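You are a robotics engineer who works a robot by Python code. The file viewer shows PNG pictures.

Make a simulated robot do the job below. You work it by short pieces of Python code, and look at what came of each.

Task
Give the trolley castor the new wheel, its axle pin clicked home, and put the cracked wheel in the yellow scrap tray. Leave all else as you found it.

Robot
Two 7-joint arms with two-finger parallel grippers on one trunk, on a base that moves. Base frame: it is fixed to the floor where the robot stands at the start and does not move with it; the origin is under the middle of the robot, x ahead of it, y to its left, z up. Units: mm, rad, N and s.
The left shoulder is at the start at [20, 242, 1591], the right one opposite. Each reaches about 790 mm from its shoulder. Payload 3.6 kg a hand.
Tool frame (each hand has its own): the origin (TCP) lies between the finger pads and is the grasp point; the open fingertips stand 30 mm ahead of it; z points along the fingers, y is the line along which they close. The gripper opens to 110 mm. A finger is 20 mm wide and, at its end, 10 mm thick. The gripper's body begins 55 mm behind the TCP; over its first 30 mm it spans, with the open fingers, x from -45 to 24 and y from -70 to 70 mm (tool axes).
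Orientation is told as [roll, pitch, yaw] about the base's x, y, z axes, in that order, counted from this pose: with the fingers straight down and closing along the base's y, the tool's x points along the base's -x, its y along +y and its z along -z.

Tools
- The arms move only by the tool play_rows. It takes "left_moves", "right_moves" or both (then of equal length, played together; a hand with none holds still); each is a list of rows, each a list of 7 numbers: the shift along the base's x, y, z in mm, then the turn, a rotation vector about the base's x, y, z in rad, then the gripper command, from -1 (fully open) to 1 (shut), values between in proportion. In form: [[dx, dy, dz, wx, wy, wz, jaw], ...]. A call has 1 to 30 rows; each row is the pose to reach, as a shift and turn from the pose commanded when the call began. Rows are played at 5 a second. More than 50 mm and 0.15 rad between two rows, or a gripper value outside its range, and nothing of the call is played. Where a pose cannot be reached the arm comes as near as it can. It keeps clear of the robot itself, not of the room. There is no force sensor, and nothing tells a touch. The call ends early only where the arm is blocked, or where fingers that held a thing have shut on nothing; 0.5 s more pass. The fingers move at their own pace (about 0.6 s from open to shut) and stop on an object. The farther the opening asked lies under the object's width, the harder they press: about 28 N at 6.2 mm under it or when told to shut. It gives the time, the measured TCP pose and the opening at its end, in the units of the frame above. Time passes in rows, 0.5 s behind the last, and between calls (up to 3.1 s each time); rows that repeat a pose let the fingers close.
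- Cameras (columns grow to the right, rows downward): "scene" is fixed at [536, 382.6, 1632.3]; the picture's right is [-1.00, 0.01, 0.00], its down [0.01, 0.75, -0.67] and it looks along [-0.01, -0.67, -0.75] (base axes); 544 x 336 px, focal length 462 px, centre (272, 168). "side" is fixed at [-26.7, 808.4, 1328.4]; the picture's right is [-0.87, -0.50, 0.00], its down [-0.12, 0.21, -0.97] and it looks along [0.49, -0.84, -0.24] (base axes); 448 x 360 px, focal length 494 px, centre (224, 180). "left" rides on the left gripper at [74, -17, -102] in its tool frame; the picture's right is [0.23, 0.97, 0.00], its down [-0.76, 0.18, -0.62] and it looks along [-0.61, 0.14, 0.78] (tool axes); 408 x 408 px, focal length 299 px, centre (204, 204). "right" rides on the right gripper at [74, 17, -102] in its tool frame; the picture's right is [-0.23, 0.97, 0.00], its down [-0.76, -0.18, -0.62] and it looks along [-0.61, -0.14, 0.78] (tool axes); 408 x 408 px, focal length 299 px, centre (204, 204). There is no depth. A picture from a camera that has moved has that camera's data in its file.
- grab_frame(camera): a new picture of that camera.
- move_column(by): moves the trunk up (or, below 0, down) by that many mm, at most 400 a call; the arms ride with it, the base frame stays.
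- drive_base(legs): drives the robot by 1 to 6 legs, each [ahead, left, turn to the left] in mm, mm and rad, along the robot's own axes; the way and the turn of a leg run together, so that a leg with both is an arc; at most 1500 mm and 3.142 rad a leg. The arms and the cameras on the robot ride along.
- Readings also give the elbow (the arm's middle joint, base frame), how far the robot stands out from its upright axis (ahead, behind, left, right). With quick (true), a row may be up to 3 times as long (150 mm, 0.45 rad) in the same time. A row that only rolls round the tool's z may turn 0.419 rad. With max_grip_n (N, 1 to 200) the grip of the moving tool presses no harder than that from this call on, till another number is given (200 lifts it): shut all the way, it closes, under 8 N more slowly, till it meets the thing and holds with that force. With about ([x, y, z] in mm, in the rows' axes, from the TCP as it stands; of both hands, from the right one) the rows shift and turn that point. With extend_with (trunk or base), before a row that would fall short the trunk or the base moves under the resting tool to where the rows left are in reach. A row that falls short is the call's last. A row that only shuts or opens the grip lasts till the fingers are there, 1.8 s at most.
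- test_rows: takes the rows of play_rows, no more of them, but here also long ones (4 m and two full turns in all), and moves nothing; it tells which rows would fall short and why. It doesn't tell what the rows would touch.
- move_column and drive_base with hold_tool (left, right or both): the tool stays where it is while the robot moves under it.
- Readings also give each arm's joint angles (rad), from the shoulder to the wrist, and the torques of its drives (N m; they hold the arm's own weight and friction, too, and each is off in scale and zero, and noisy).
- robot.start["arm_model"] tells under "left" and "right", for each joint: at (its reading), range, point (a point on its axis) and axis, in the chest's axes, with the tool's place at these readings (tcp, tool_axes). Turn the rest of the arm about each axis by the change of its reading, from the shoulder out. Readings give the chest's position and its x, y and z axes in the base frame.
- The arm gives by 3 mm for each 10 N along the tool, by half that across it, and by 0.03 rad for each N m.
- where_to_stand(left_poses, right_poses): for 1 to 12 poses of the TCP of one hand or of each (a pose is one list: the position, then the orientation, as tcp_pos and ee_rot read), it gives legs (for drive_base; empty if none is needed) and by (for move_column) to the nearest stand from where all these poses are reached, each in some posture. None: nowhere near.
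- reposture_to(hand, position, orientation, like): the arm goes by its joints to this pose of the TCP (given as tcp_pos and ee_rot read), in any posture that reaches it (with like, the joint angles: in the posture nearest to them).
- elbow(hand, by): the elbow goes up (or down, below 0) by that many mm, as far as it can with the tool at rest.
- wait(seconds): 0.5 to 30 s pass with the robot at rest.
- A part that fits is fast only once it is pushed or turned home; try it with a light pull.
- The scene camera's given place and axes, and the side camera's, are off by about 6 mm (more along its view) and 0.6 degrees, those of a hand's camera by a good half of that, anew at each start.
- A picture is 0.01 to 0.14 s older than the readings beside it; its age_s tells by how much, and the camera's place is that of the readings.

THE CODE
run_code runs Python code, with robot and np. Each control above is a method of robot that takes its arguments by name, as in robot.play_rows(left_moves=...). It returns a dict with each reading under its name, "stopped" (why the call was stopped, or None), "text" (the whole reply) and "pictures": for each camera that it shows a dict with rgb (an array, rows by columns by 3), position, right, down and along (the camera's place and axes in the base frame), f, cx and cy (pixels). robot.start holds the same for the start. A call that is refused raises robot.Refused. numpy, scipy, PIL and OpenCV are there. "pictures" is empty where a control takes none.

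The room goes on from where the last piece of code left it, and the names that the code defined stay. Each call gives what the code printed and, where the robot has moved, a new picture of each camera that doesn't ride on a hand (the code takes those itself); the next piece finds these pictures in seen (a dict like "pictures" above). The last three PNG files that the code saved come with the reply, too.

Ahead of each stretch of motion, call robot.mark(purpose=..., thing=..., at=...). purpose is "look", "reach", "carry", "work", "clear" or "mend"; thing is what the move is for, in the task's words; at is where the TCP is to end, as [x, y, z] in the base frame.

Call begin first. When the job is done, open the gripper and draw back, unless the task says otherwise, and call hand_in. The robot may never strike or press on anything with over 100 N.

Request:
begin()

```text
The code runs in /workdir/runs/start0.
time: 0.0
left_tcp_pos: [342.7, 67.1, 1144.5]
left_ee_rot: [0.001, 0.0, 0.001]
left_gripper_width: 109.9
left_joint angles: [0.15, -0.07, -0.503, 1.667, 0.864, -2.316, 1.361]
left_joint torques: [8.78, -3.89, 0.51, 5.61, 0.04, 0.12, -0.04]
left_elbow: [90.3, 209.0, 1288.7]
right_tcp_pos: [382.3, -236.5, 1107.0]
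right_ee_rot: [0.001, 0.001, 0.001]
right_gripper_width: 110.1
right_joint angles: [0.14, -0.07, 0.056, 1.574, 0.648, -2.114, 0.668]
right_joint torques: [6.48, 0.19, -0.39, 4.93, -0.01, -0.02, -0.13]
right_elbow: [93.1, -223.3, 1287.8]
trunk travel left (down, up): [-704.0, 59.0]
robot x, y, heading: [3.0, -0.8, 0.002]
stands out: [440.0, 270.0, 300.0, 306.0]
chest position: [-0.4, -0.4, 1590.5]
chest axes: [[1.0, 0.0, -0.0013], [0.0, 1.0, 0.0001], [0.0013, -0.0001, 1.0]]
at 0 s; pictures: scene, side
```

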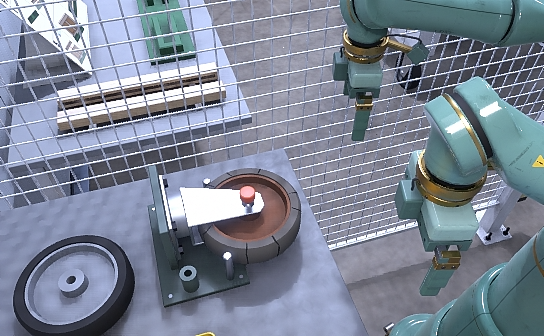

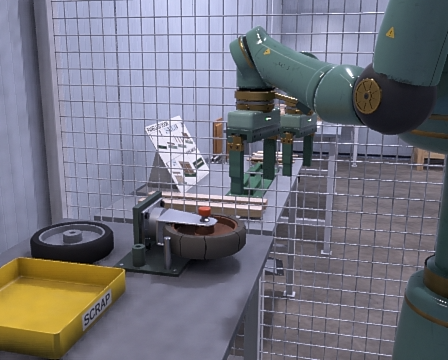

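```python
from PIL import Image
import json
print(robot.start.keys())
print(robot.start['arm_model'])
P={}
for c in ['scene','side','left','right']:
    r=robot.grab_frame(camera=c)
    P[c]=r['pictures'][c]
    print(c,{k:v for k,v in P[c].items() if k!='rgb'})
def sv(p,name,s=3,box=None):
    im=Image.fromarray(np.array(p['rgb']).astype(np.uint8))
    if box: im=im.crop(box)
    im=im.resize((int(im.width*s),int(im.height*s)),Image.BICUBIC); im.save(name)
sv(P['scene'],'a.png',3); sv(P['side'],'b.png',3); sv(P['left'],'c.png',2)
```

```text
dict_keys(['stopped', 'text', 'time', 'left_tcp_pos', 'left_ee_rot', 'left_gripper_width', 'left_joint angles', 'left_joint torques', 'left_elbow', 'right_tcp_pos', 'right_ee_rot', 'right_gripper_width', 'right_joint angles', 'right_joint torques', 'right_elbow', 'trunk travel left (down, up)', 'robot x, y, heading', 'stands out', 'chest position', 'chest axes', 'pictures', 'arm_model'])
{'left': {'at': [0.15062, -0.06912, -0.50231, 1.66731, 0.86359, -2.31535, 1.36101], 'range': [[-1.15192, 2.96706], [-0.40143, 2.56563], [-2.56563, 2.56563], [0.03491, 2.51327], [-2.86234, 2.86234], [-2.86234, 2.86234], [-3.00197, 3.00197]], 'point': [[19.6, 173.8, 0.2], [19.6, 241.8, 0.2], [33.6, 235.3, -92.1], [91.5, 206.2, -302.7], [175.9, 159.4, -307.0], [341.0, 67.1, -256.3], [341.1, 67.1, -311.3]], 'axis': [[0.0, -1.0, 0.0001], [0.9886, 0.0, 0.1503], [-0.1499, 0.0691, 0.9863], [-0.4851, -0.8744, -0.0125], [-0.8431, 0.4714, -0.2589], [-0.8475, -0.1804, 0.4993], [-0.0011, 0.0001, 1.0]], 'slides': [False, False, False, False, False, False, False], 'tcp': [341.2, 67.1, -446.3], 'tool_axes': [[-1.0, -0.0002, -0.0011], [-0.0002, 1.0, -0.0001], [0.0011, -0.0001, -1.0]]}, 'right': {'at': [0.1391, -0.06929, 0.0562, 1.57411, 0.64769, -2.11324, 0.66794],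 'range': [[-1.15192, 2.96706], [-0.40143, 2.56563], [-2.56563, 2.56563], [0.03491, 2.51327], [-2.86234, 2.86234], [-2.86234, 2.86234], [-3.00197, 3.00197]], 'point': [[19.6, -173.6, 0.3], [19.6, -241.6, 0.3], [32.5, -235.2, -92.2], [91.7, -221.7, -304.0], [186.9, -224.8, -320.1], [380.6, -235.8, -293.1], [380.6, -235.8, -348.1]], 'axis': [[0.0, -1.0, 0.0001], [-0.9903, 0.0, -0.1389], [0.1386, 0.0692, -0.9879], [-0.046, -0.996, -0.0762], [0.9888, -0.0562, 0.1381], [0.5369, -0.6798, -0.4995], [0.0012, 0.0, -1.0]], 'slides': [False, False, False, False, False, False, False], 'tcp': [380.8, -235.9, -483.1], 'tool_axes': [[-1.0, 0.0, -0.0012], [0.0, 1.0, 0.0], [0.0012, 0.0, -1.0]]}}
scene {'position': array([ 536. ,  382.6, 1632.3]), 'right': array([-0.9999,  0.0109,  0.    ]), 'down': array([ 0.0081,  0.7461, -0.6658]), 'along': array([-0.0073, -0.6657, -0.7462]), 'f': 461.6, 'cx': 272.0, 'cy': 168.0, 'age_s': 0.113}
side {'position': array([ -26.7,  808.4, 1328.4]), 'right': array([-0.8656, -0.5007,  0.    ]), 'down': array([-0.1217,  0.2103, -0.97  ]), 'along': array([ 0.4857, -0.8397, -0.243 ]), 'f': 494.5, 'cx': 224.0, 'cy': 180.0, 'age_s': 0.08}
left {'position': array([ 267.3,   49.1, 1245.8]), 'right': array([-2.285e-01,  9.735e-01,  5.000e-04]), 'down': array([0.7613, 0.1783, 0.6234]), 'along': array([ 0.6069,  0.1428, -0.7818]), 'f': 298.8, 'cx': 204.0, 'cy': 204.0, 'age_s': 0.023}
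right {'position': array([ 308.5, -218. , 1208. ]), 'right': array([ 0.2272,  0.9738, -0.001 ]), 'down': array([ 0.7621, -0.1772,  0.6229]), 'along': array([ 0.6064, -0.1423, -0.7823]), 'f': 298.8, 'cx': 204.0, 'cy': 204.0, 'age_s': 0.021}
at 0 s; pictures: a.png, b.png, c.png
```

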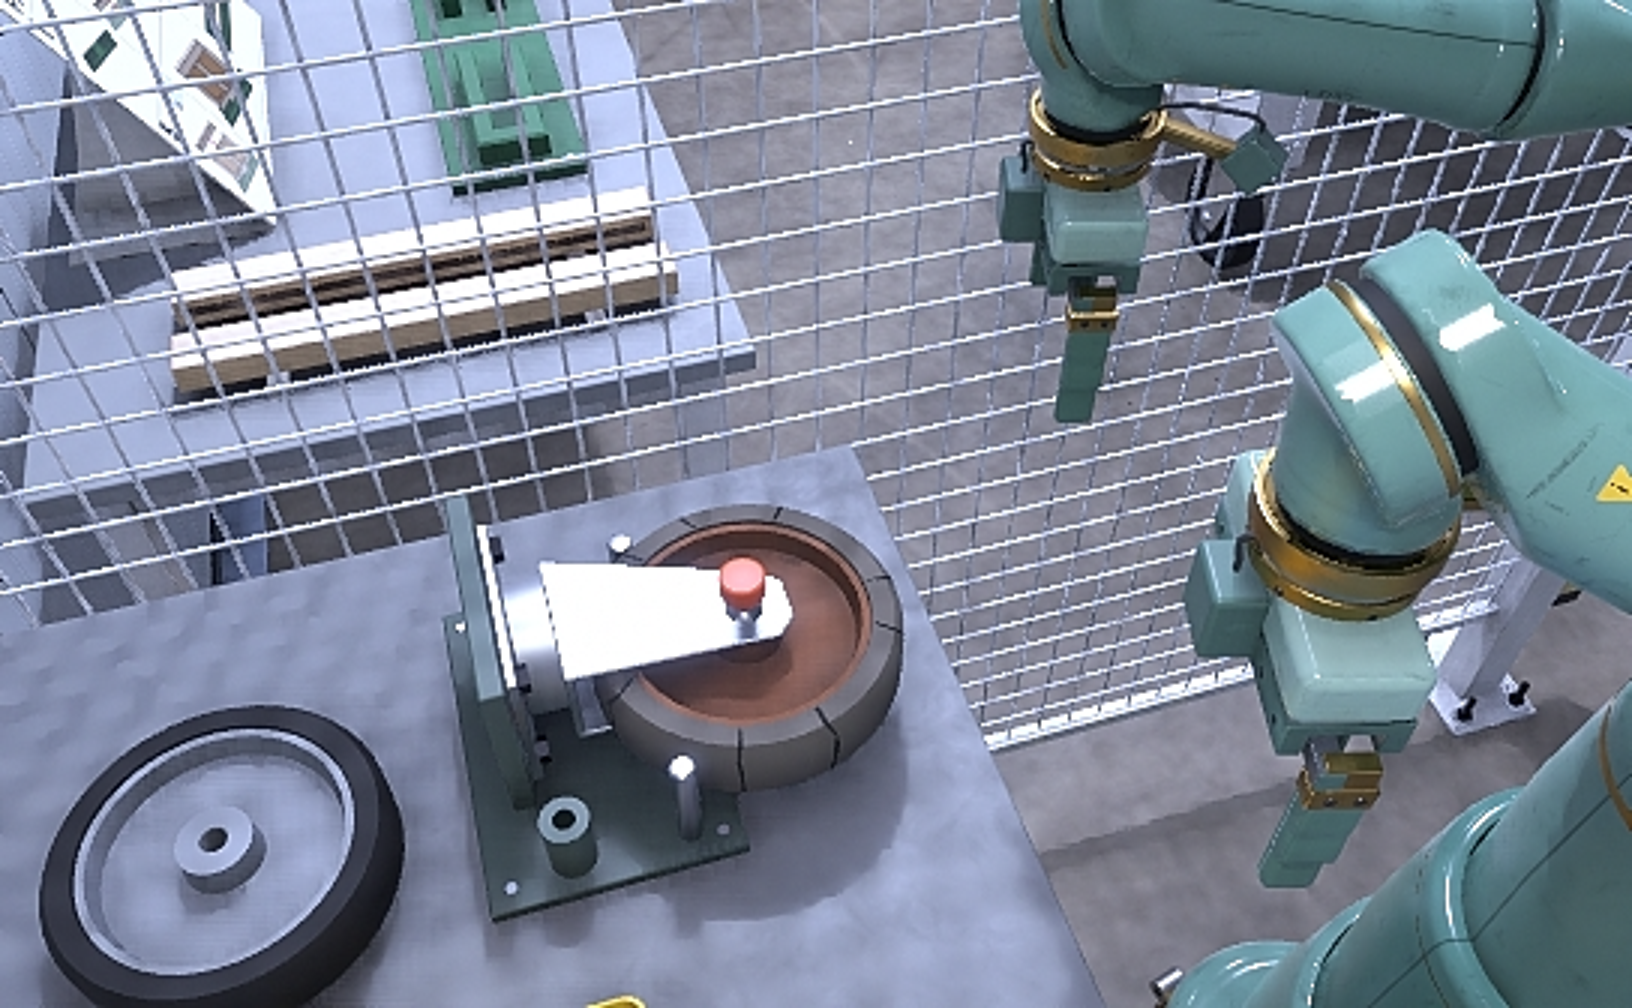

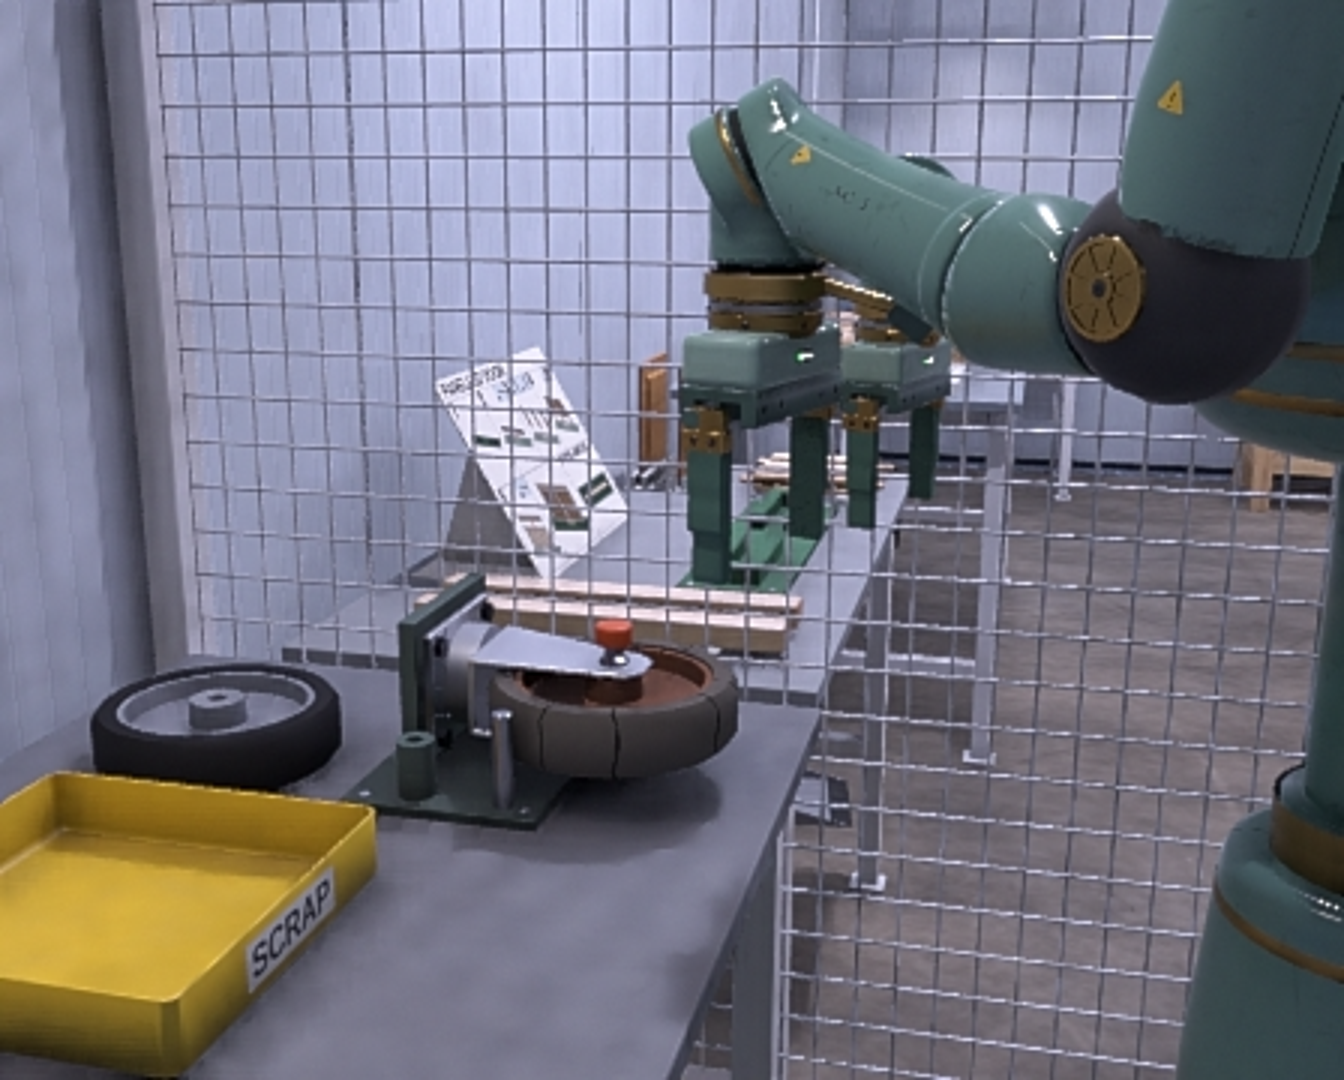

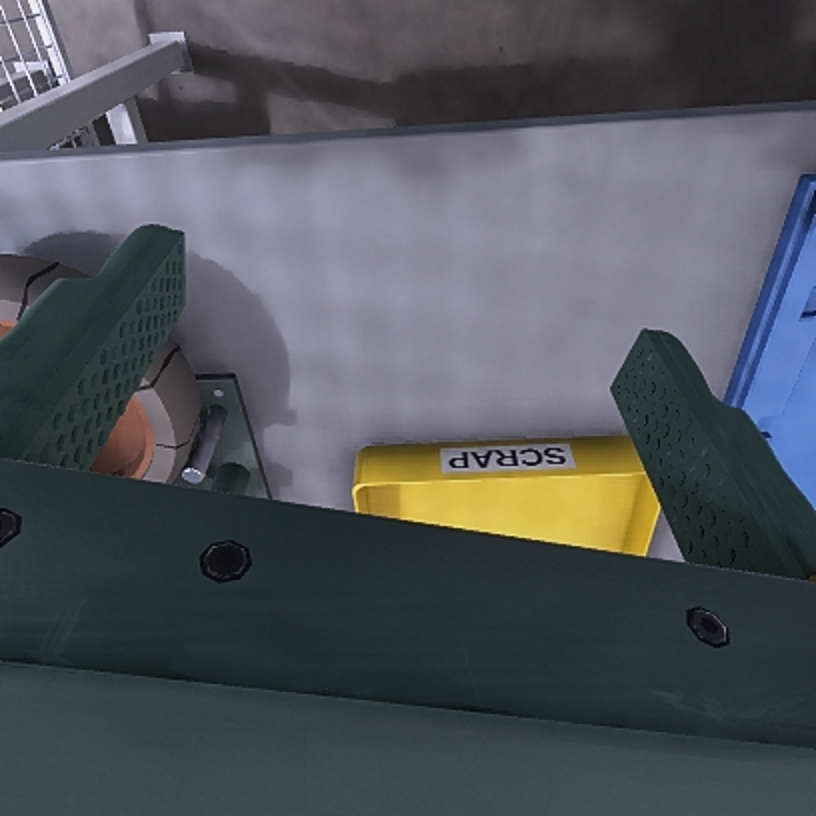

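```python
sv(P['right'],'a.png',2.5); sv(P['scene'],'b.png',8,(135,150,315,315)); sv(P['side'],'c.png',9,(105,180,255,285))
```

```text
at 0 s; pictures: a.png, b.png, c.png
```

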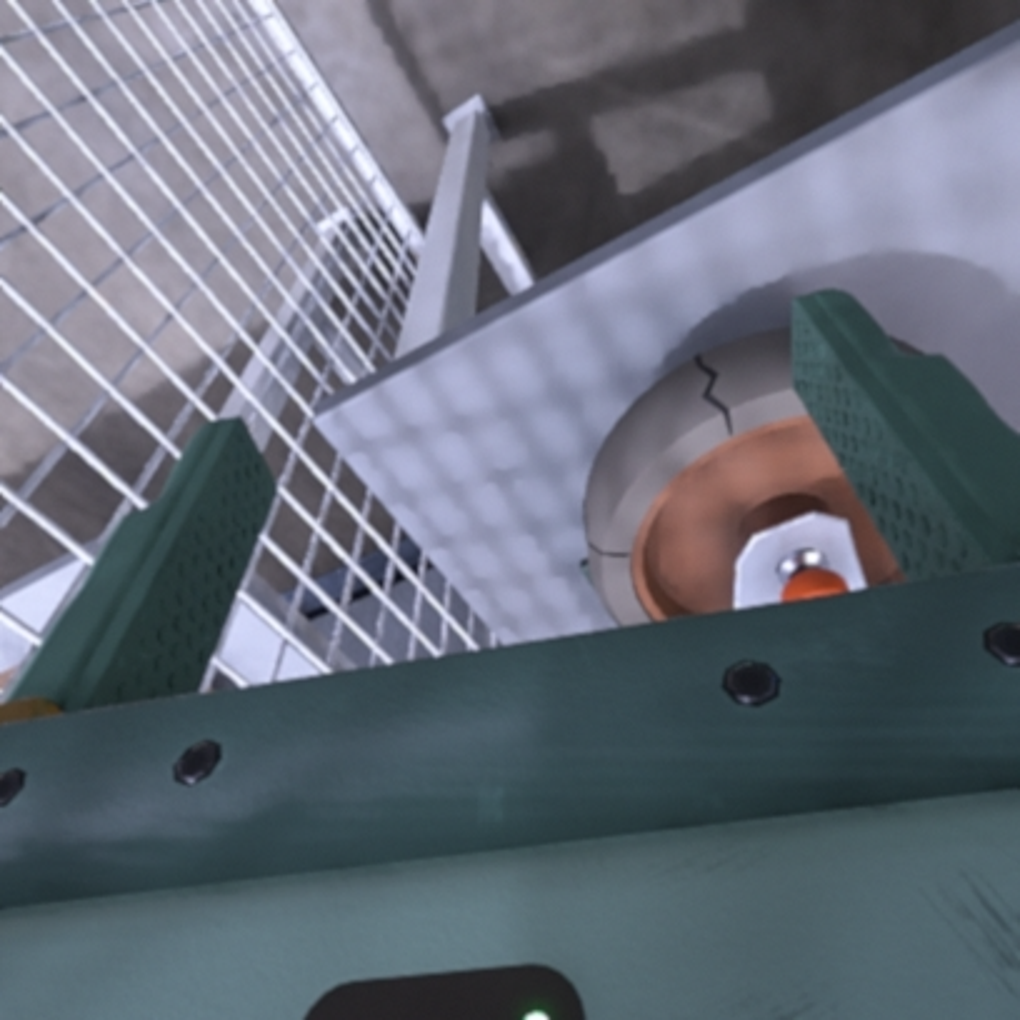

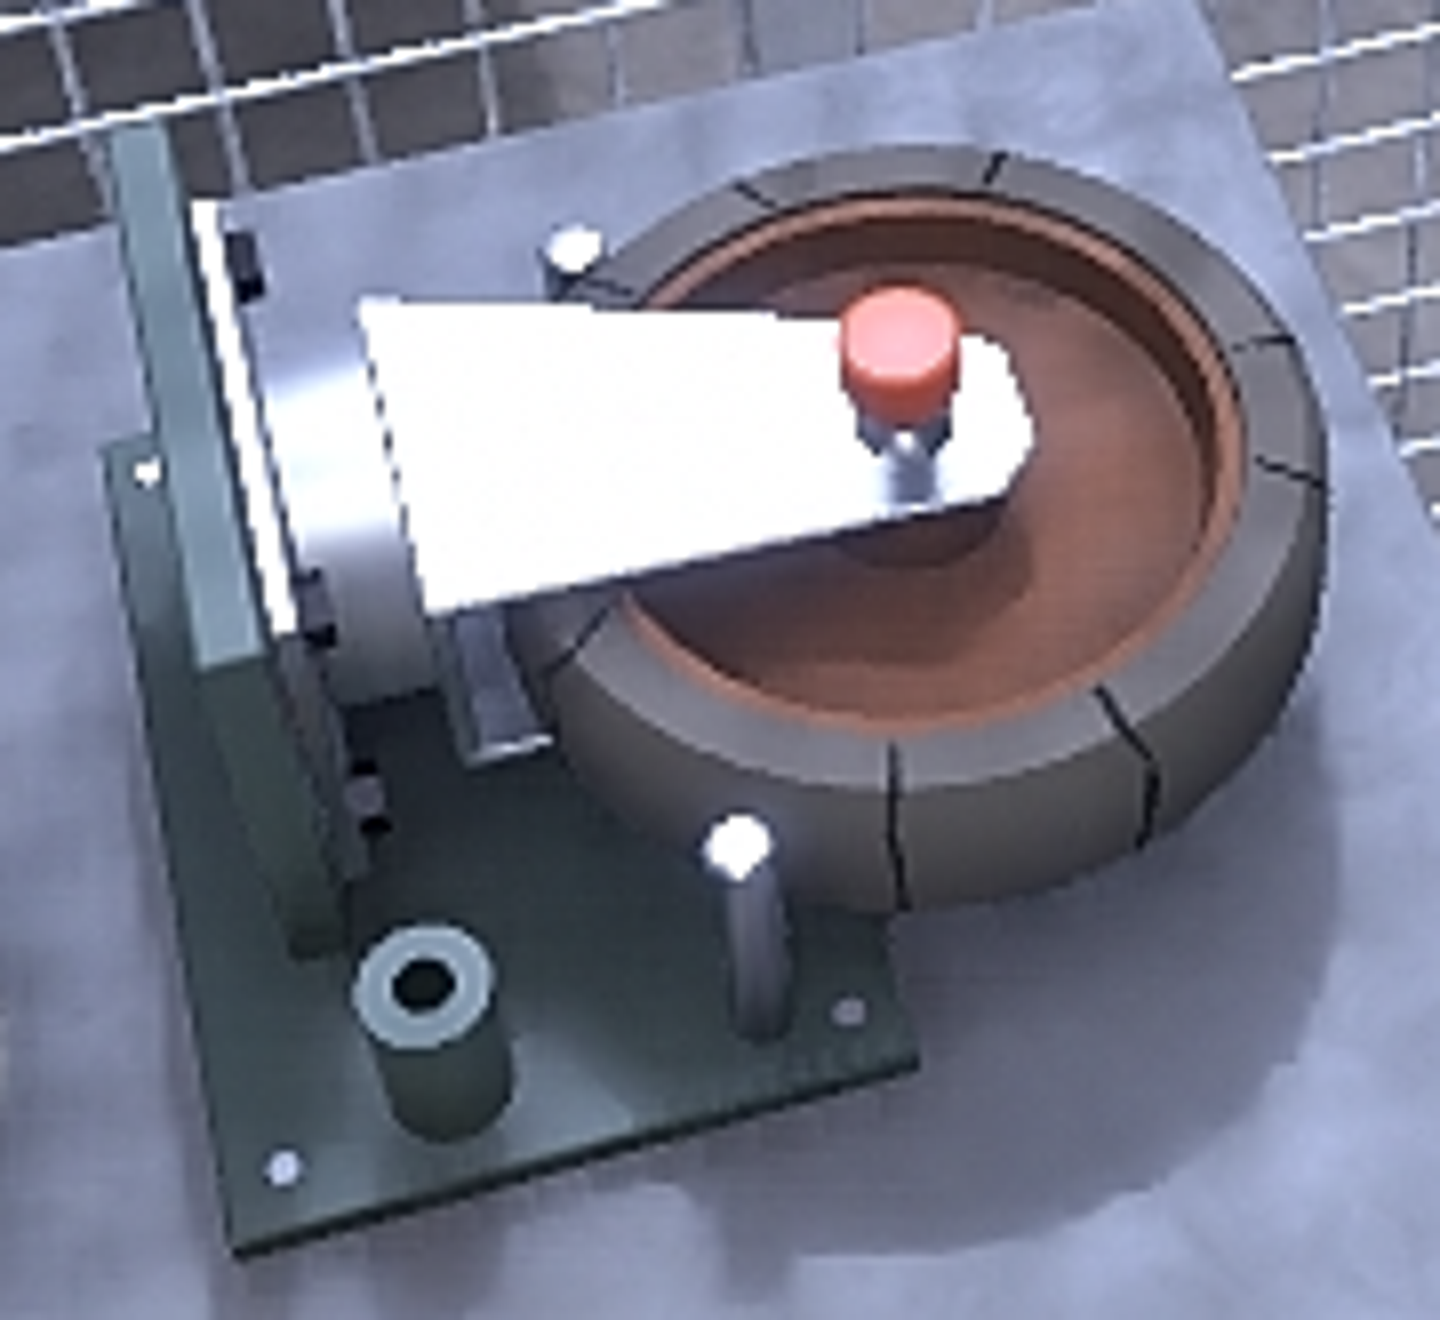

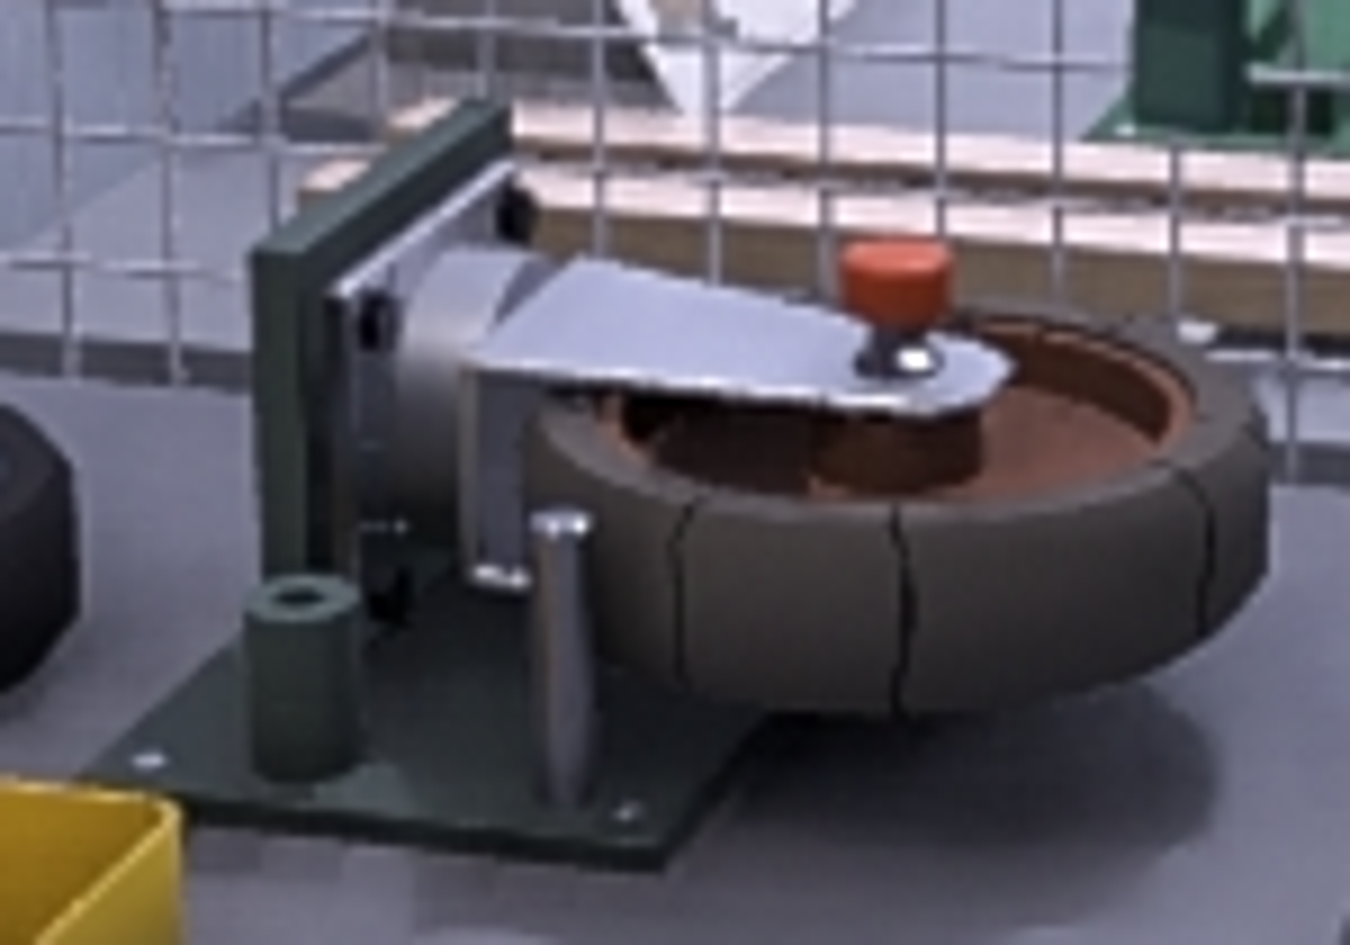

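```python
def ray(p,u,v):
    d=np.array(p['along'])+np.array(p['right'])*(u-p['cx'])/p['f']+np.array(p['down'])*(v-p['cy'])/p['f']
    return np.array(p['position'],float),d/np.linalg.norm(d)
def tri(obs):
    A=np.zeros((3,3));b=np.zeros(3);R=[]
    for p,u,v in obs:
        o,d=ray(p,u,v);M=np.eye(3)-np.outer(d,d);A+=M;b+=M@o;R.append((o,M))
    x=np.linalg.solve(A,b)
    return x.round(1),[round(float(np.linalg.norm(M@(x-o))),1) for o,M in R]
def onz(p,u,v,z):
    o,d=ray(p,u,v);return (o+d*(z-o[2])/d[2])
def proj(p,x):
    d=np.array(x,float)-p['position'];z=d@p['along']
    return np.stack([p['cx']+p['f']*(d@p['right'])/z,p['cy']+p['f']*(d@p['down'])/z],-1)
S=lambda u,v:(P['scene'],135+u/8,150+v/8)
D=lambda u,v:(P['side'],105+u/9,180+v/9)
L=lambda u,v:(P['left'],u/2,v/2)
Rr=lambda u,v:(P['right'],u/2.5,v/2.5)
pts={
'pin top':[S(900,335),D(897,253)],
'post near top':[S(738,845),D(562,522),L(192,473)],
'bush top':[S(424,985),D(301,597)],
'screw near-left':[S(284,1166),D(149,761)],
'screw near-right':[S(848,1011),D(627,810),L(218,393)],
'plate corner':[S(918,1055),D(665,850),L(233,376)],
'upright near top R':[S(262,655),D(298,255)],
'upright far top R':[S(163,122),D(510,100)],
'fork near corner':[S(430,610),D(470,365)],
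'fork far corner':[S(362,300),D(580,260)],
'table corner':[(P['scene'],850/3,447/3),(P['side'],820/3,708/3),Rr(315,415)],
'new hub top':[(P['scene'],213/3,839/3),(P['side'],217/3,697/3)],
}
for k,o in pts.items(): print(k,tri(o), tri(o[:2]))
```

```text
pin top (array([ 575.3, -142.3,  978.3]), [1.0, 1.0]) (array([ 575.3, -142.3,  978.3]), [1.0, 1.0])
post near top (array([608.9, -36.5, 931.1]), [2.5, 0.5, 2.0]) (array([610. , -39.1, 930. ]), [1.1, 1.1])
bush top (array([680.3, -21.2, 902.2]), [1.2, 1.2]) (array([680.3, -21.2, 902.2]), [1.2, 1.2])
screw near-left (array([716. ,  -0.9, 856.7]), [1.6, 1.6]) (array([716. ,  -0.9, 856.7]), [1.6, 1.6])
screw near-right (array([589.3, -35.6, 858.3]), [2.7, 1.5, 1.7]) (array([590.2, -37.6, 857.4]), [1.9, 1.9])
plate corner (array([572.1, -25.9, 855. ]), [2.8, 0.6, 2.4]) (array([573.4, -28.9, 853.5]), [1.1, 1.1])
upright near top R (array([707.2, -56.5, 980.1]), [0.5, 0.5]) (array([707.2, -56.5, 980.1]), [0.5, 0.5])
upright far top R (array([ 751.9, -207.8,  980.2]), [0.8, 0.8]) (array([ 751.9, -207.8,  980.2]), [0.8, 0.8])
fork near corner (array([680.6, -93. , 943.4]), [0.3, 0.3]) (array([680.6, -93. , 943.4]), [0.3, 0.3])
fork far corner (array([ 706.9, -180.5,  945.5]), [1.4, 1.4]) (array([ 706.9, -180.5,  945.5]), [1.4, 1.4])
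table corner (array([ 500.1, -376.8,  845.6]), [1.9, 0.9, 2.2]) (array([ 501.3, -379. ,  845.1]), [0.8, 0.8])
new hub top (array([882.6, -10.6, 902.5]), [1.1, 1.1]) (array([882.6, -10.6, 902.5]), [1.1, 1.1])
at 0 s; pictures: none, as the robot has not moved
```

```python
import cv2
from PIL import ImageDraw
def top(p,z,xr,yr,name,s=3,grid=50):
    # image: up=+x, left=+y
    xs=np.arange(xr[1],xr[0],-1/s);ys=np.arange(yr[1],yr[0],-1/s)
    X,Y=np.meshgrid(xs,ys,indexing='ij')
    uv=proj(p,np.stack([X,Y,np.full_like(X,z)],-1)).astype(np.float32)-0.5
    im=cv2.remap(np.array(p['rgb']).astype(np.uint8),uv[...,0],uv[...,1],cv2.INTER_CUBIC)
    im=Image.fromarray(im);d=ImageDraw.Draw(im)
    for x in range(int(np.ceil(xr[0]/grid))*grid,int(xr[1]),grid):
        r=(xr[1]-x)*s;d.line([0,r,im.width,r],fill=(0,255,0),width=1);d.text((2,r),str(x),fill=(255,255,0))
    for y in range(int(np.ceil(yr[0]/grid))*grid,int(yr[1]),grid):
        c=(yr[1]-y)*s;d.line([c,0,c,im.height],fill=(0,255,0),width=1);d.text((c+2,2),str(y),fill=(255,255,0))
    im.save(name)
top(P['scene'],936,(430,780),(-300,50),'a.png',3)
top(P['scene'],898,(730,1030),(-160,140),'b.png',3)
for n,(u,v) in {'far-left':(52,773),'far-right':(375,808),'near-right':(168,1003)}.items():
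    print(n,[onz(P['side'],u/3,v/3,z).round() for z in (895,900,905,910)])
for n,(u,v) in {'far-right':(375,880),'near-right':(172,1078)}.items():
    print(n,onz(P['side'],u/3,v/3,849).round())
print(tri([(P['side'],372/3,808/3),L(355,487),(P['scene'],638/3,999/3)]))
print(tri([(P['side'],168/3,1003/3),L(668,473)]))
for u,v in [(0,158),(400,134),(816,108)]: print(onz(*L(u,v),849))
for u,v in [(315,415),(1020,35)]: print(onz(*Rr(u,v),849))
for u,v in [(803,175),(728,405)]: print(onz(*L(u,v),849),onz(*L(u,v),900),onz(*L(u,v),950))
```

```text
far-left [array([881., 153., 895.]), array([871., 161., 900.]), array([860., 169., 905.]), array([850., 176., 910.])]
far-right [array([633.,  81., 895.]), array([626.,  90., 900.]), array([618.,  98., 905.]), array([611., 107., 910.])]
near-right [array([562., 329., 895.]), array([556., 334., 900.]), array([549., 340., 905.]), array([542., 345., 910.])]
far-right [624.  96. 849.]
near-right [564. 329. 849.]
(array([628.7,  87.4, 899.3]), [1.7, 1.5, 2.8])
(array([555. , 334.1, 899.3]), [0.9, 0.9])
[ 436.38688456 -177.82014914  849.        ]
[364.26755125  66.9461813  849.        ]
[292.21479552 309.39981101 849.        ]
[ 496.1458179  -373.88270818  849.        ]
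[392.81420653 -24.58979631 849.        ]
[328.89667144 326.69474551 849.        ] [320.97976055 291.01598538 900.        ] [313.2180832  256.03680878 950.        ]
[510.39905578 384.47228709 849.        ] [479.15396545 341.36748205 900.        ] [448.52152394 299.10786926 950.        ]
at 0 s; pictures: a.png, b.png
```

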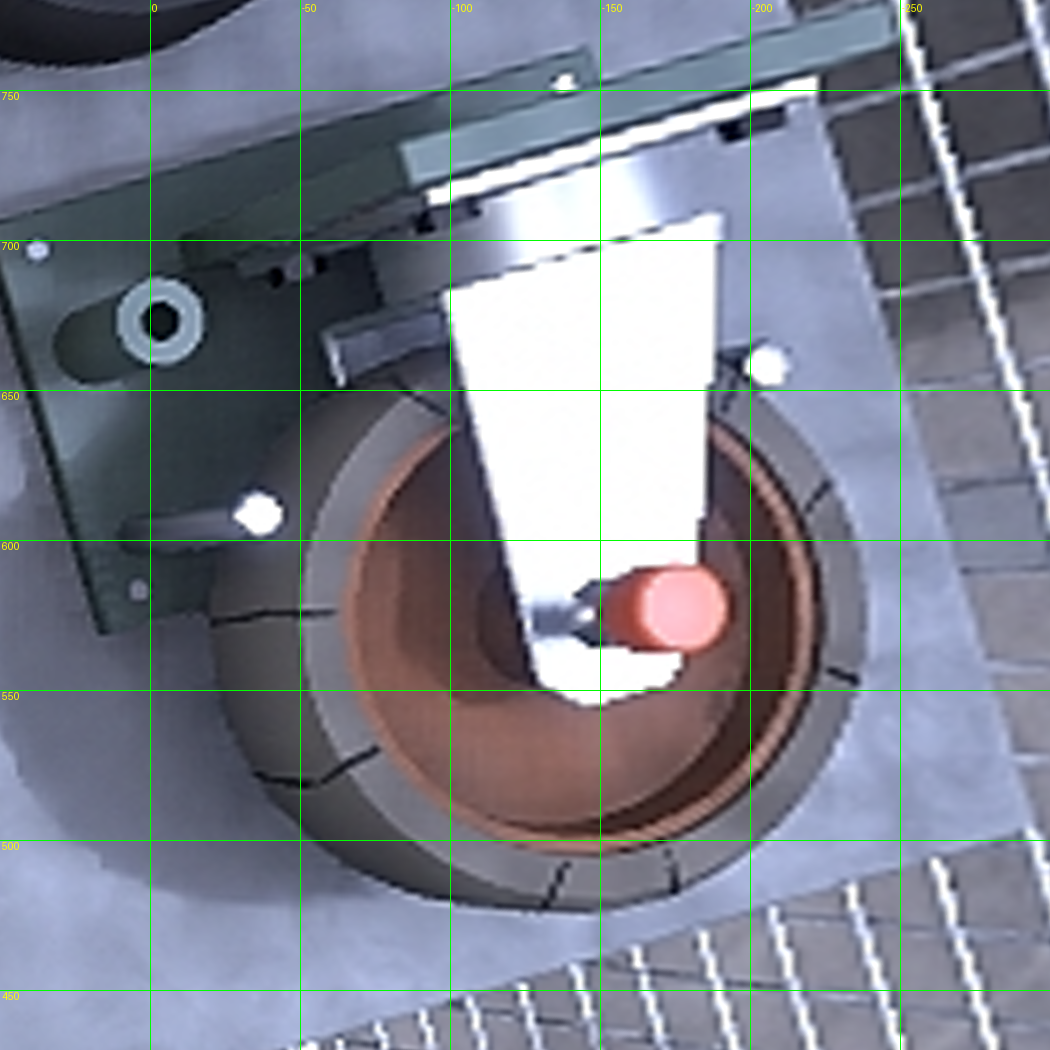

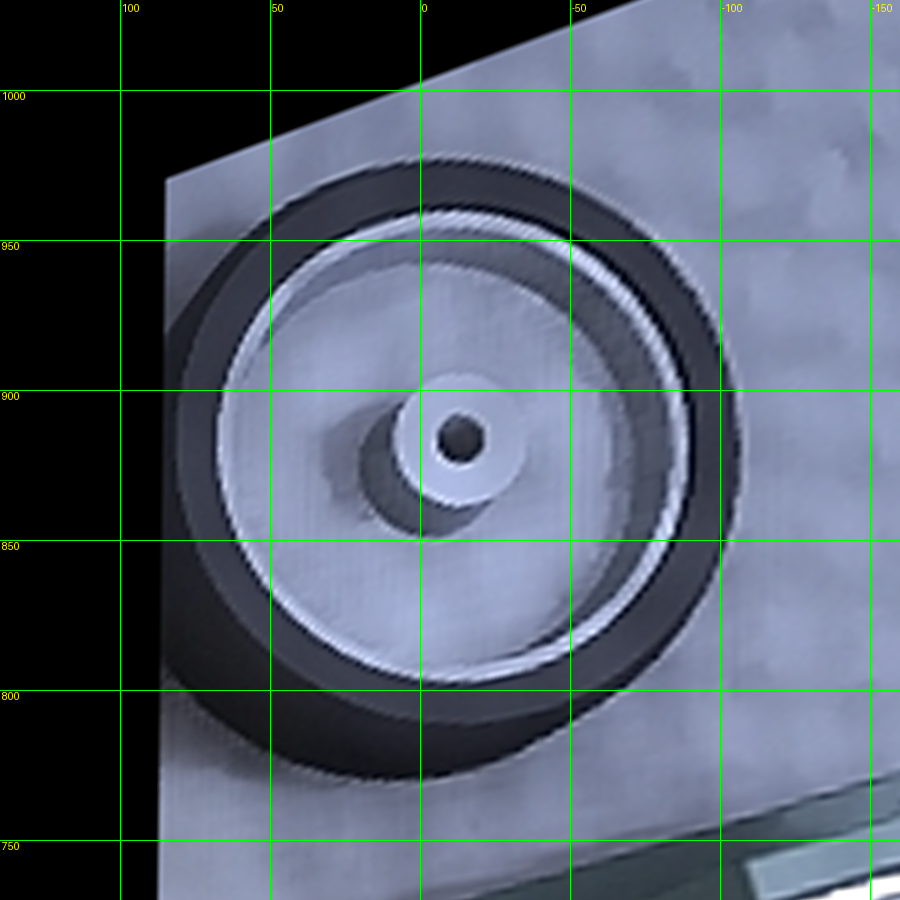

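```python
sv(P['scene'],'a.png',10,(5,228,145,336)); sv(P['side'],'b.png',14,(22,212,122,272))
a=np.radians(16.5); ax=np.array([np.cos(a),np.sin(a),0]); lat=np.array([-np.sin(a),np.cos(a),0])
C=np.array([575,-142,0.]); N=np.array([883,-11,0.])
for yaw in (a-np.pi/2,a+np.pi/2):
    lp=[list(C-87*ax+[0,0,950])+[0,0,yaw],list(C-230*ax+[0,0,950])+[0,0,yaw],list(N-87*ax+[0,0,912])+[0,0,yaw],list(N-87*ax+[0,0,1070])+[0,0,yaw],[630,220,915,0,0,yaw]]
    rp=[[575,-142,985,0,0,0],[575,-142,1090,0,0,0]]
    r=robot.where_to_stand(left_poses=lp,right_poses=rp);print(r['text'])
```

```text
legs: [[150.0, 75.0, 0.0], [0.0, 0.0, -0.524]]
by: -500.0
legs: [[150.0, 0.0, 0.0], [0.0, 0.0, -0.524]]
by: -500.0
at 0 s; pictures: scene, side, a.png, b.png
```

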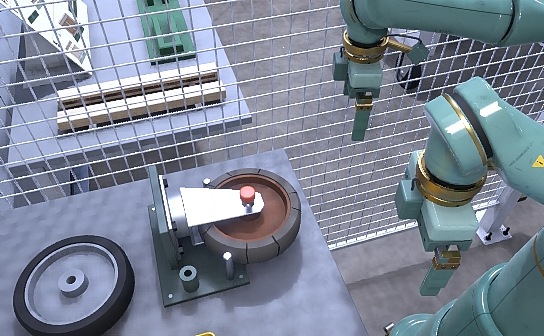

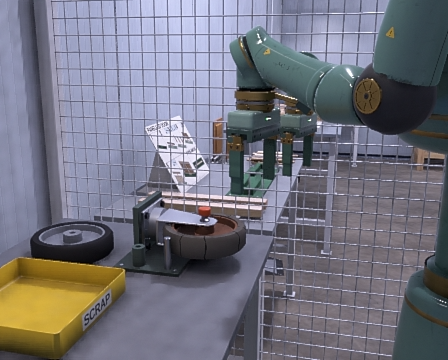

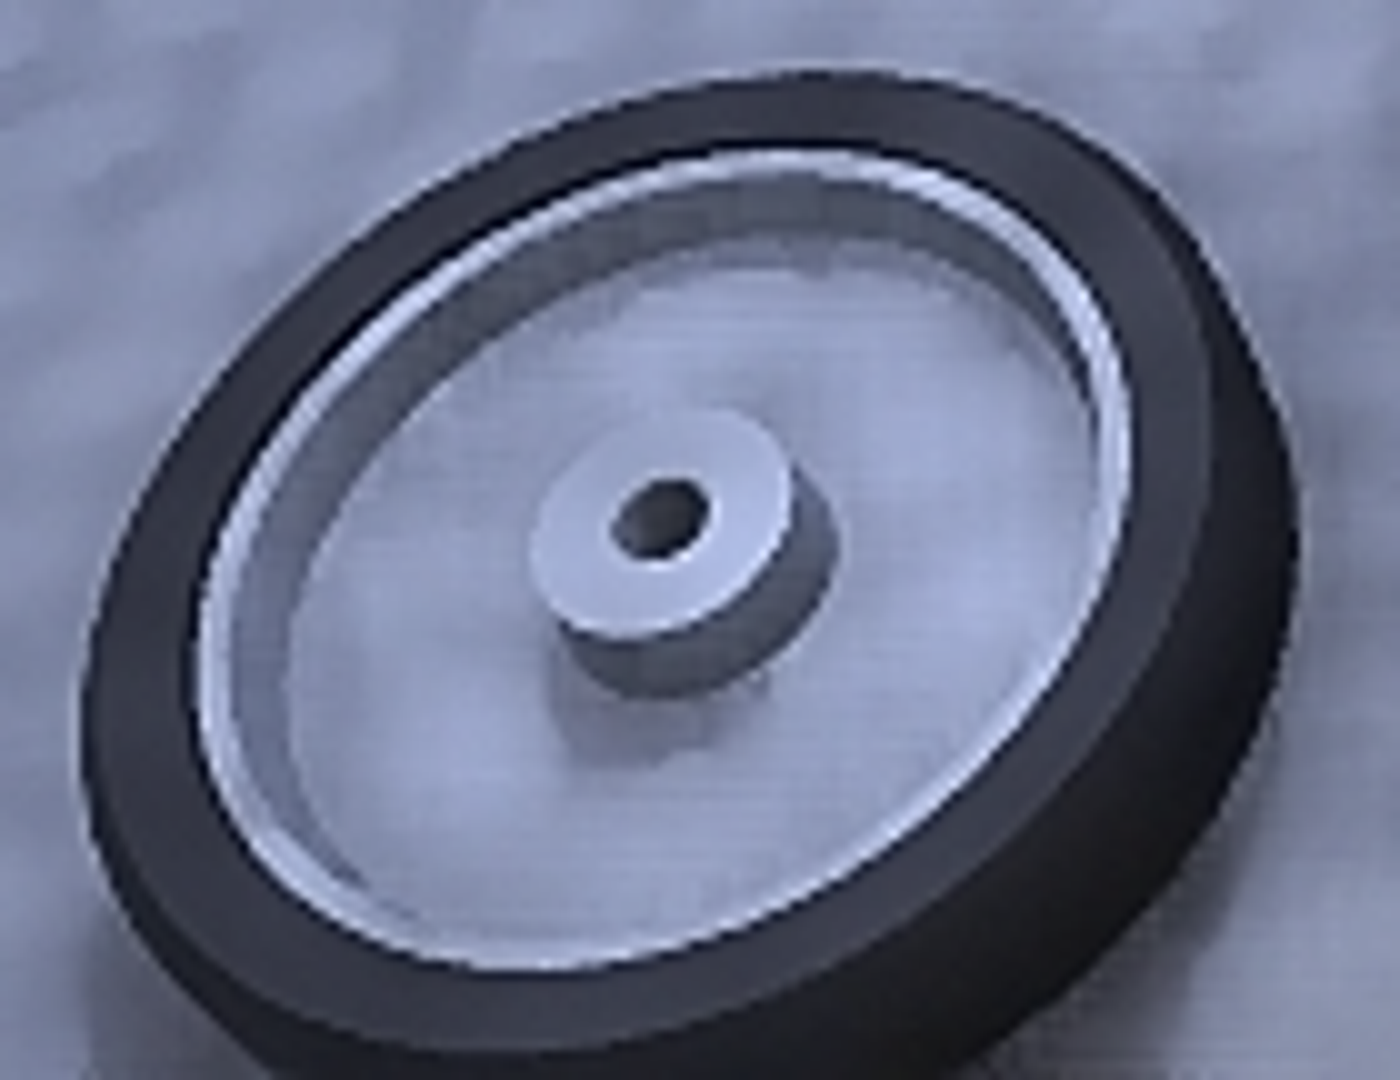

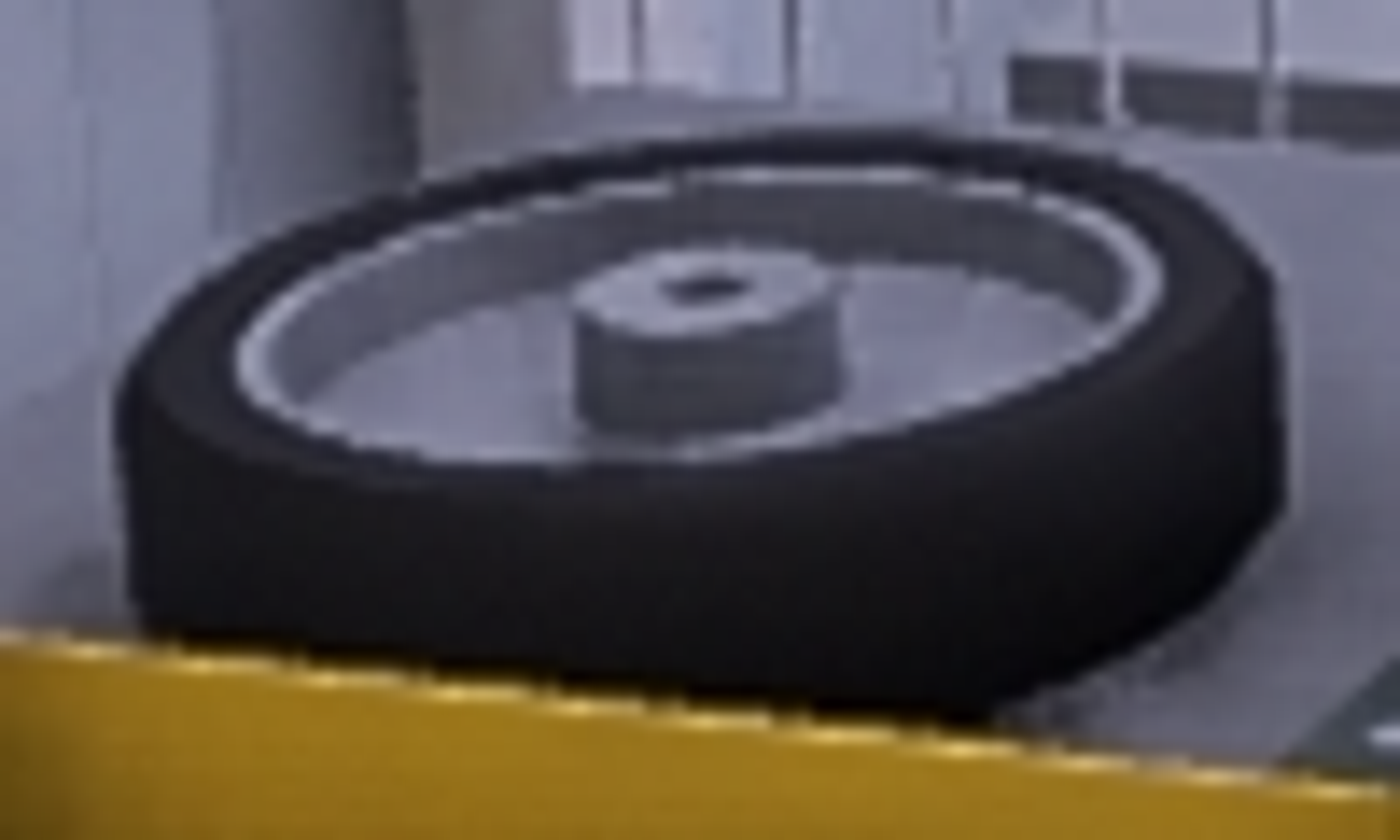

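```python
from scipy.optimize import least_squares
from scipy.spatial.transform import Rotation as Rot
S2=lambda u,v:(P['scene'],5+u/10,228+v/10)
D2=lambda u,v:(P['side'],22+u/14,212+v/14)
h=tri([S2(662,518),D2(706,287)]);print(h)
hc=onz(*S2(662,518),h[0][2])
circ={'hubtop':[(530,550),(625,637),(793,480),(700,405),(740,585),(560,618)],
'hubbase':[(660,698),(840,545),(790,640),(590,670)],
'bore':[(612,530),(712,505),(675,477),(650,560)],
'rim in':[(232,680),(800,172),(1095,450),(500,258),(300,450),(1000,240),(300,850)],
'web':[(290,680),(800,232),(520,320),(370,890),(1000,295)],
'tyre in':[(180,680),(800,135),(1133,440),(540,972),(900,830),(280,880),(1080,630)],
'tyre shoulder':[(1212,430),(520,1052),(1000,825),(200,930),(1150,650)]}
for k,pp in circ.items():
    f=lambda q:[np.linalg.norm(onz(*S2(u,v),q[1])[:2]-hc[:2])-q[0] for u,v in pp]
    s=least_squares(f,[50,900]);print(k,s.x.round(1),np.round(s.fun,1))
for yaw in (a-np.pi/2,a+np.pi/2):
  for nm,p in {'old':C-87*ax+[0,0,950],'out':C-230*ax+[0,0,950],'new':N-87*ax+[0,0,912],'newup':N-87*ax+[0,0,1000],'tray':np.array([630,220,915])}.items():
    print(round(yaw,2),nm,robot.where_to_stand(left_poses=[list(p)+[0,0,yaw]])['text'].replace('\n',' '))
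print(robot.where_to_stand(right_poses=rp)['text'])
```

```text
(array([882.3, -10.6, 902.1]), [1.0, 1.0])
hubtop [ 22.1 902.3] [-0.2  0.4  0.1 -0.1 -0.6  0.4]
hubbase [ 23.5 881.4] [ 0.1  0.6 -0.3 -0.4]
bore [  8.2 902. ] [ 0.2  0.2 -0.2 -0.2]
rim in [ 73.  896.9] [-0.2  0.7 -0.7 -0.2 -0.6  0.2  0.7]
web [ 69.7 881.7] [-0.9  0.4  0.4  0.7 -0.5]
tyre in [ 79.6 900.3] [ 0.2 -0.1  0.1  1.  -0.7 -0.6  0. ]
tyre shoulder [ 92.8 901. ] [ 0.8  1.4 -1.7 -1.   0.5]
-1.28 old legs: [[75.0, -75.0, 0.0]] by: -400.0
-1.28 out legs: [[75.0, -75.0, 0.0]] by: -300.0
-1.28 new legs: [[300.0, -75.0, 0.0]] by: -400.0
-1.28 newup legs: [[300.0, -75.0, 0.0]] by: -400.0
-1.28 tray legs: [[150.0, 0.0, 0.0]] by: -300.0
1.86 old legs: [[75.0, -75.0, 0.0]] by: -400.0
1.86 out legs: [[75.0, -75.0, 0.0]] by: -300.0
1.86 new legs: [[300.0, -75.0, 0.0]] by: -400.0
1.86 newup legs: [[300.0, -75.0, 0.0]] by: -400.0
1.86 tray legs: [[150.0, 0.0, 0.0]] by: -300.0
legs: [[75.0, 0.0, 0.0]]
by: -300.0
at 0 s; pictures: scene, side
```

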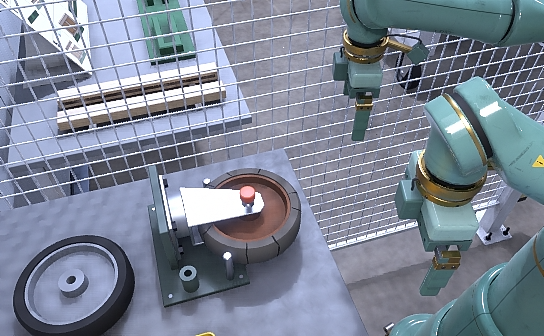

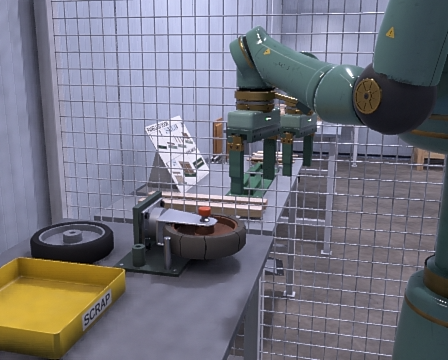

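```python
for u,v in [(1180,1078),(1208,890),(1240,820),(1272,830),(1300,760),(1315,460),(1195,408)]:
    o,d=ray(P['side'],u/3,v/3); t=-(o[:2]@d[:2])/(d[:2]@d[:2]); p=o+t*d; print(p.round(), np.linalg.norm(p[:2]).round())
AM=robot.start['arm_model']
def fk(h,q):
    m=AM[h];R=np.eye(3);t=np.zeros(3);pts=[]
    for i in range(7):
        p=np.array(m['point'][i]);a_=np.array(m['axis'][i]);a_=a_/np.linalg.norm(a_)
        pts.append(R@p+t)
        Ri=Rot.from_rotvec(a_*(q[i]-m['at'][i])).as_matrix()
        t=R@(p-Ri@p)+t;R=R@Ri
    return R@np.array(m['tcp'])+t,R@np.array(m['tool_axes']).T,np.array(pts)
R0=np.diag([-1.,1,-1])
def Rt(rpy): return Rot.from_euler('xyz',rpy).as_matrix()@R0
st=robot.start
for tgt in ([800,-30,912],[700,100,912],[700,242,912],[800,242,912],[900,242,912],[600,242,500],[700,242,500],[600,242,300]):
    d=np.array(tgt)-st['left_tcp_pos']
    print(tgt,robot.test_rows(left_moves=[list(d)+[0,0,0,-1]])['text'])
```

```text
[ 96.  15. 824.] 98.0
[ 91.  14. 942.] 92.0
[ 79.  10. 986.] 80.0
[ 63.   7. 982.] 63.0
[  53.    5. 1024.] 53.0
[  61.    7. 1185.] 62.0
[ 119.   22. 1209.] 121.0
[800, -30, 912] left hand would fall short: row 1 (row 1: the arm is stretched; short by 361.0 mm and 0.0 rad; no clear posture reaches the last pose from here; it does with the base 450.0 mm ahead and 0.0 to the left and the trunk moved by -150.0; with extend_with the robot looks for a place from which the rows are in reach)
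[700, 100, 912] left hand would fall short: row 1 (row 1: the arm is stretched; short by 257.0 mm and 0.0 rad; the last pose is in reach with the trunk moved by -550.0 mm; with extend_with the robot looks for a place from which the rows are in reach)
[700, 242, 912] left hand would fall short: row 1 (row 1: the arm is stretched; short by 263.0 mm and 0.0 rad; the last pose is in reach with the trunk moved by -600.0 mm; with extend_with the robot looks for a place from which the rows are in reach)
[800, 242, 912] left hand would fall short: row 1 (row 1: the arm is stretched; short by 348.0 mm and 0.0 rad; no clear posture reaches the last pose from here; it does with the base 300.0 mm ahead and 0.0 to the left and the trunk moved by -300.0; with extend_with the robot looks for a place from which the rows are in reach)
[900, 242, 912] left hand would fall short: row 1 (row 1: the arm is stretched; short by 437.0 mm and 0.0 rad; no clear posture reaches the last pose from here; it does with the base 450.0 mm ahead and 0.0 to the left and the trunk moved by -150.0; with extend_with the robot looks for a place from which the rows are in reach)
[600, 242, 500] left hand would fall short: row 1 (row 1: the arm is stretched; short by 514.0 mm and 0.0 rad; the last pose is in reach with the trunk moved by -600.0 mm; with extend_with the robot looks for a place from which the rows are in reach)
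[700, 242, 500] left hand would fall short: row 1 (row 1: the arm is stretched; short by 566.0 mm and 0.0 rad; the last pose is in reach with the trunk moved by -700.0 mm; with extend_with the robot looks for a place from which the rows are in reach)
[600, 242, 300] left hand would fall short: row 1 (row 1: the arm is stretched; short by 697.0 mm and 0.0 rad; the last pose is in reach with the trunk moved by -700.0 mm; with extend_with the robot looks for a place from which the rows are in reach)
at 0 s; pictures: scene, side
```

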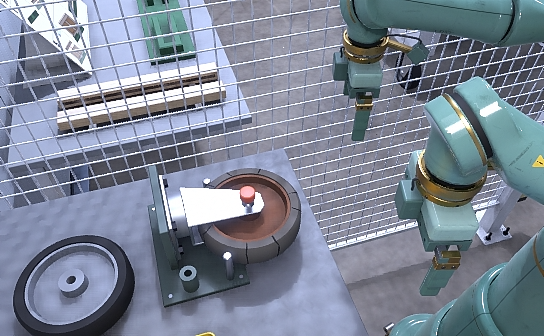

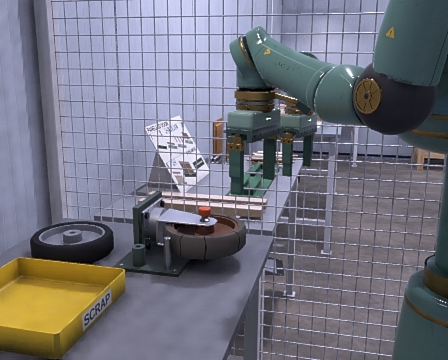

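```python
stc=lambda p:(round(float(p[:2]@ax[:2])),round(float(p[:2]@lat[:2])),round(float(p[2])))
for z in (0,50,100,150):
    print(z,[stc(onz(P['scene'],u/3,v/3,z)) for u,v in [(990,742),(1245,674),(1490,610)]],[stc(onz(*Rr(u,v),z)) for u,v in [(270,20),(410,235),(515,275)]])
print('fence foot',stc(onz(P['scene'],1485/3,705/3,5)))
print('leg foot',stc(onz(*Rr(465,120),0)),stc(onz(*L(170,50),0)))
print('table right edge',[stc(onz(P['scene'],u/3,v/3,849)) for u,v in [(850,447),(0,632)]])
print('other table edge',tri([(P['scene'],755/3,345/3),(P['side'],818/3,692/3)]), stc(tri([(P['scene'],755/3,345/3),(P['side'],818/3,692/3)])[0]))
for z in (860,880,900,920,950): print(z,proj(P['side'],onz(*L(728,405),z)),proj(P['side'],onz(*L(803,175),z)))
sv(P['left'],'a.png',6,(300,60,408,300))
```

```text
0 [(95, -689, 0), (-294, -687, 0), (-697, -683, 0)] [(169, -636, 0), (502, -634, 0), (642, -521, 0)]
50 [(111, -662, 50), (-266, -660, 50), (-656, -655, 50)] [(171, -622, 50), (491, -620, 50), (625, -511, 50)]
100 [(127, -634, 100), (-238, -632, 100), (-616, -628, 100)] [(174, -608, 100), (480, -606, 100), (608, -502, 100)]
150 [(143, -606, 150), (-210, -604, 150), (-576, -600, 150)] [(177, -594, 150), (469, -592, 150), (591, -493, 150)]
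fence foot (-586, -539, 5)
leg foot (404, -470, 0) (413, -466, 0)
table right edge [(374, -503, 849), (998, -507, 849)]
other table edge (array([ 582.7, -559.3,  790.5]), [2.7, 2.7]) (400, -702, 790)
860 [ 61.1181942  380.90588122] [180.49971524 398.87938794]
880 [ 74.63211084 365.61511243] [187.6607094  381.73031753]
900 [ 88.02279722 350.46377661] [194.71276532 364.84213121]
920 [101.29193125 335.44997523] [201.65835012 348.20892079]
950 [120.97131761 313.18308144] [211.88230946 323.72469489]
at 0 s; pictures: a.png
```

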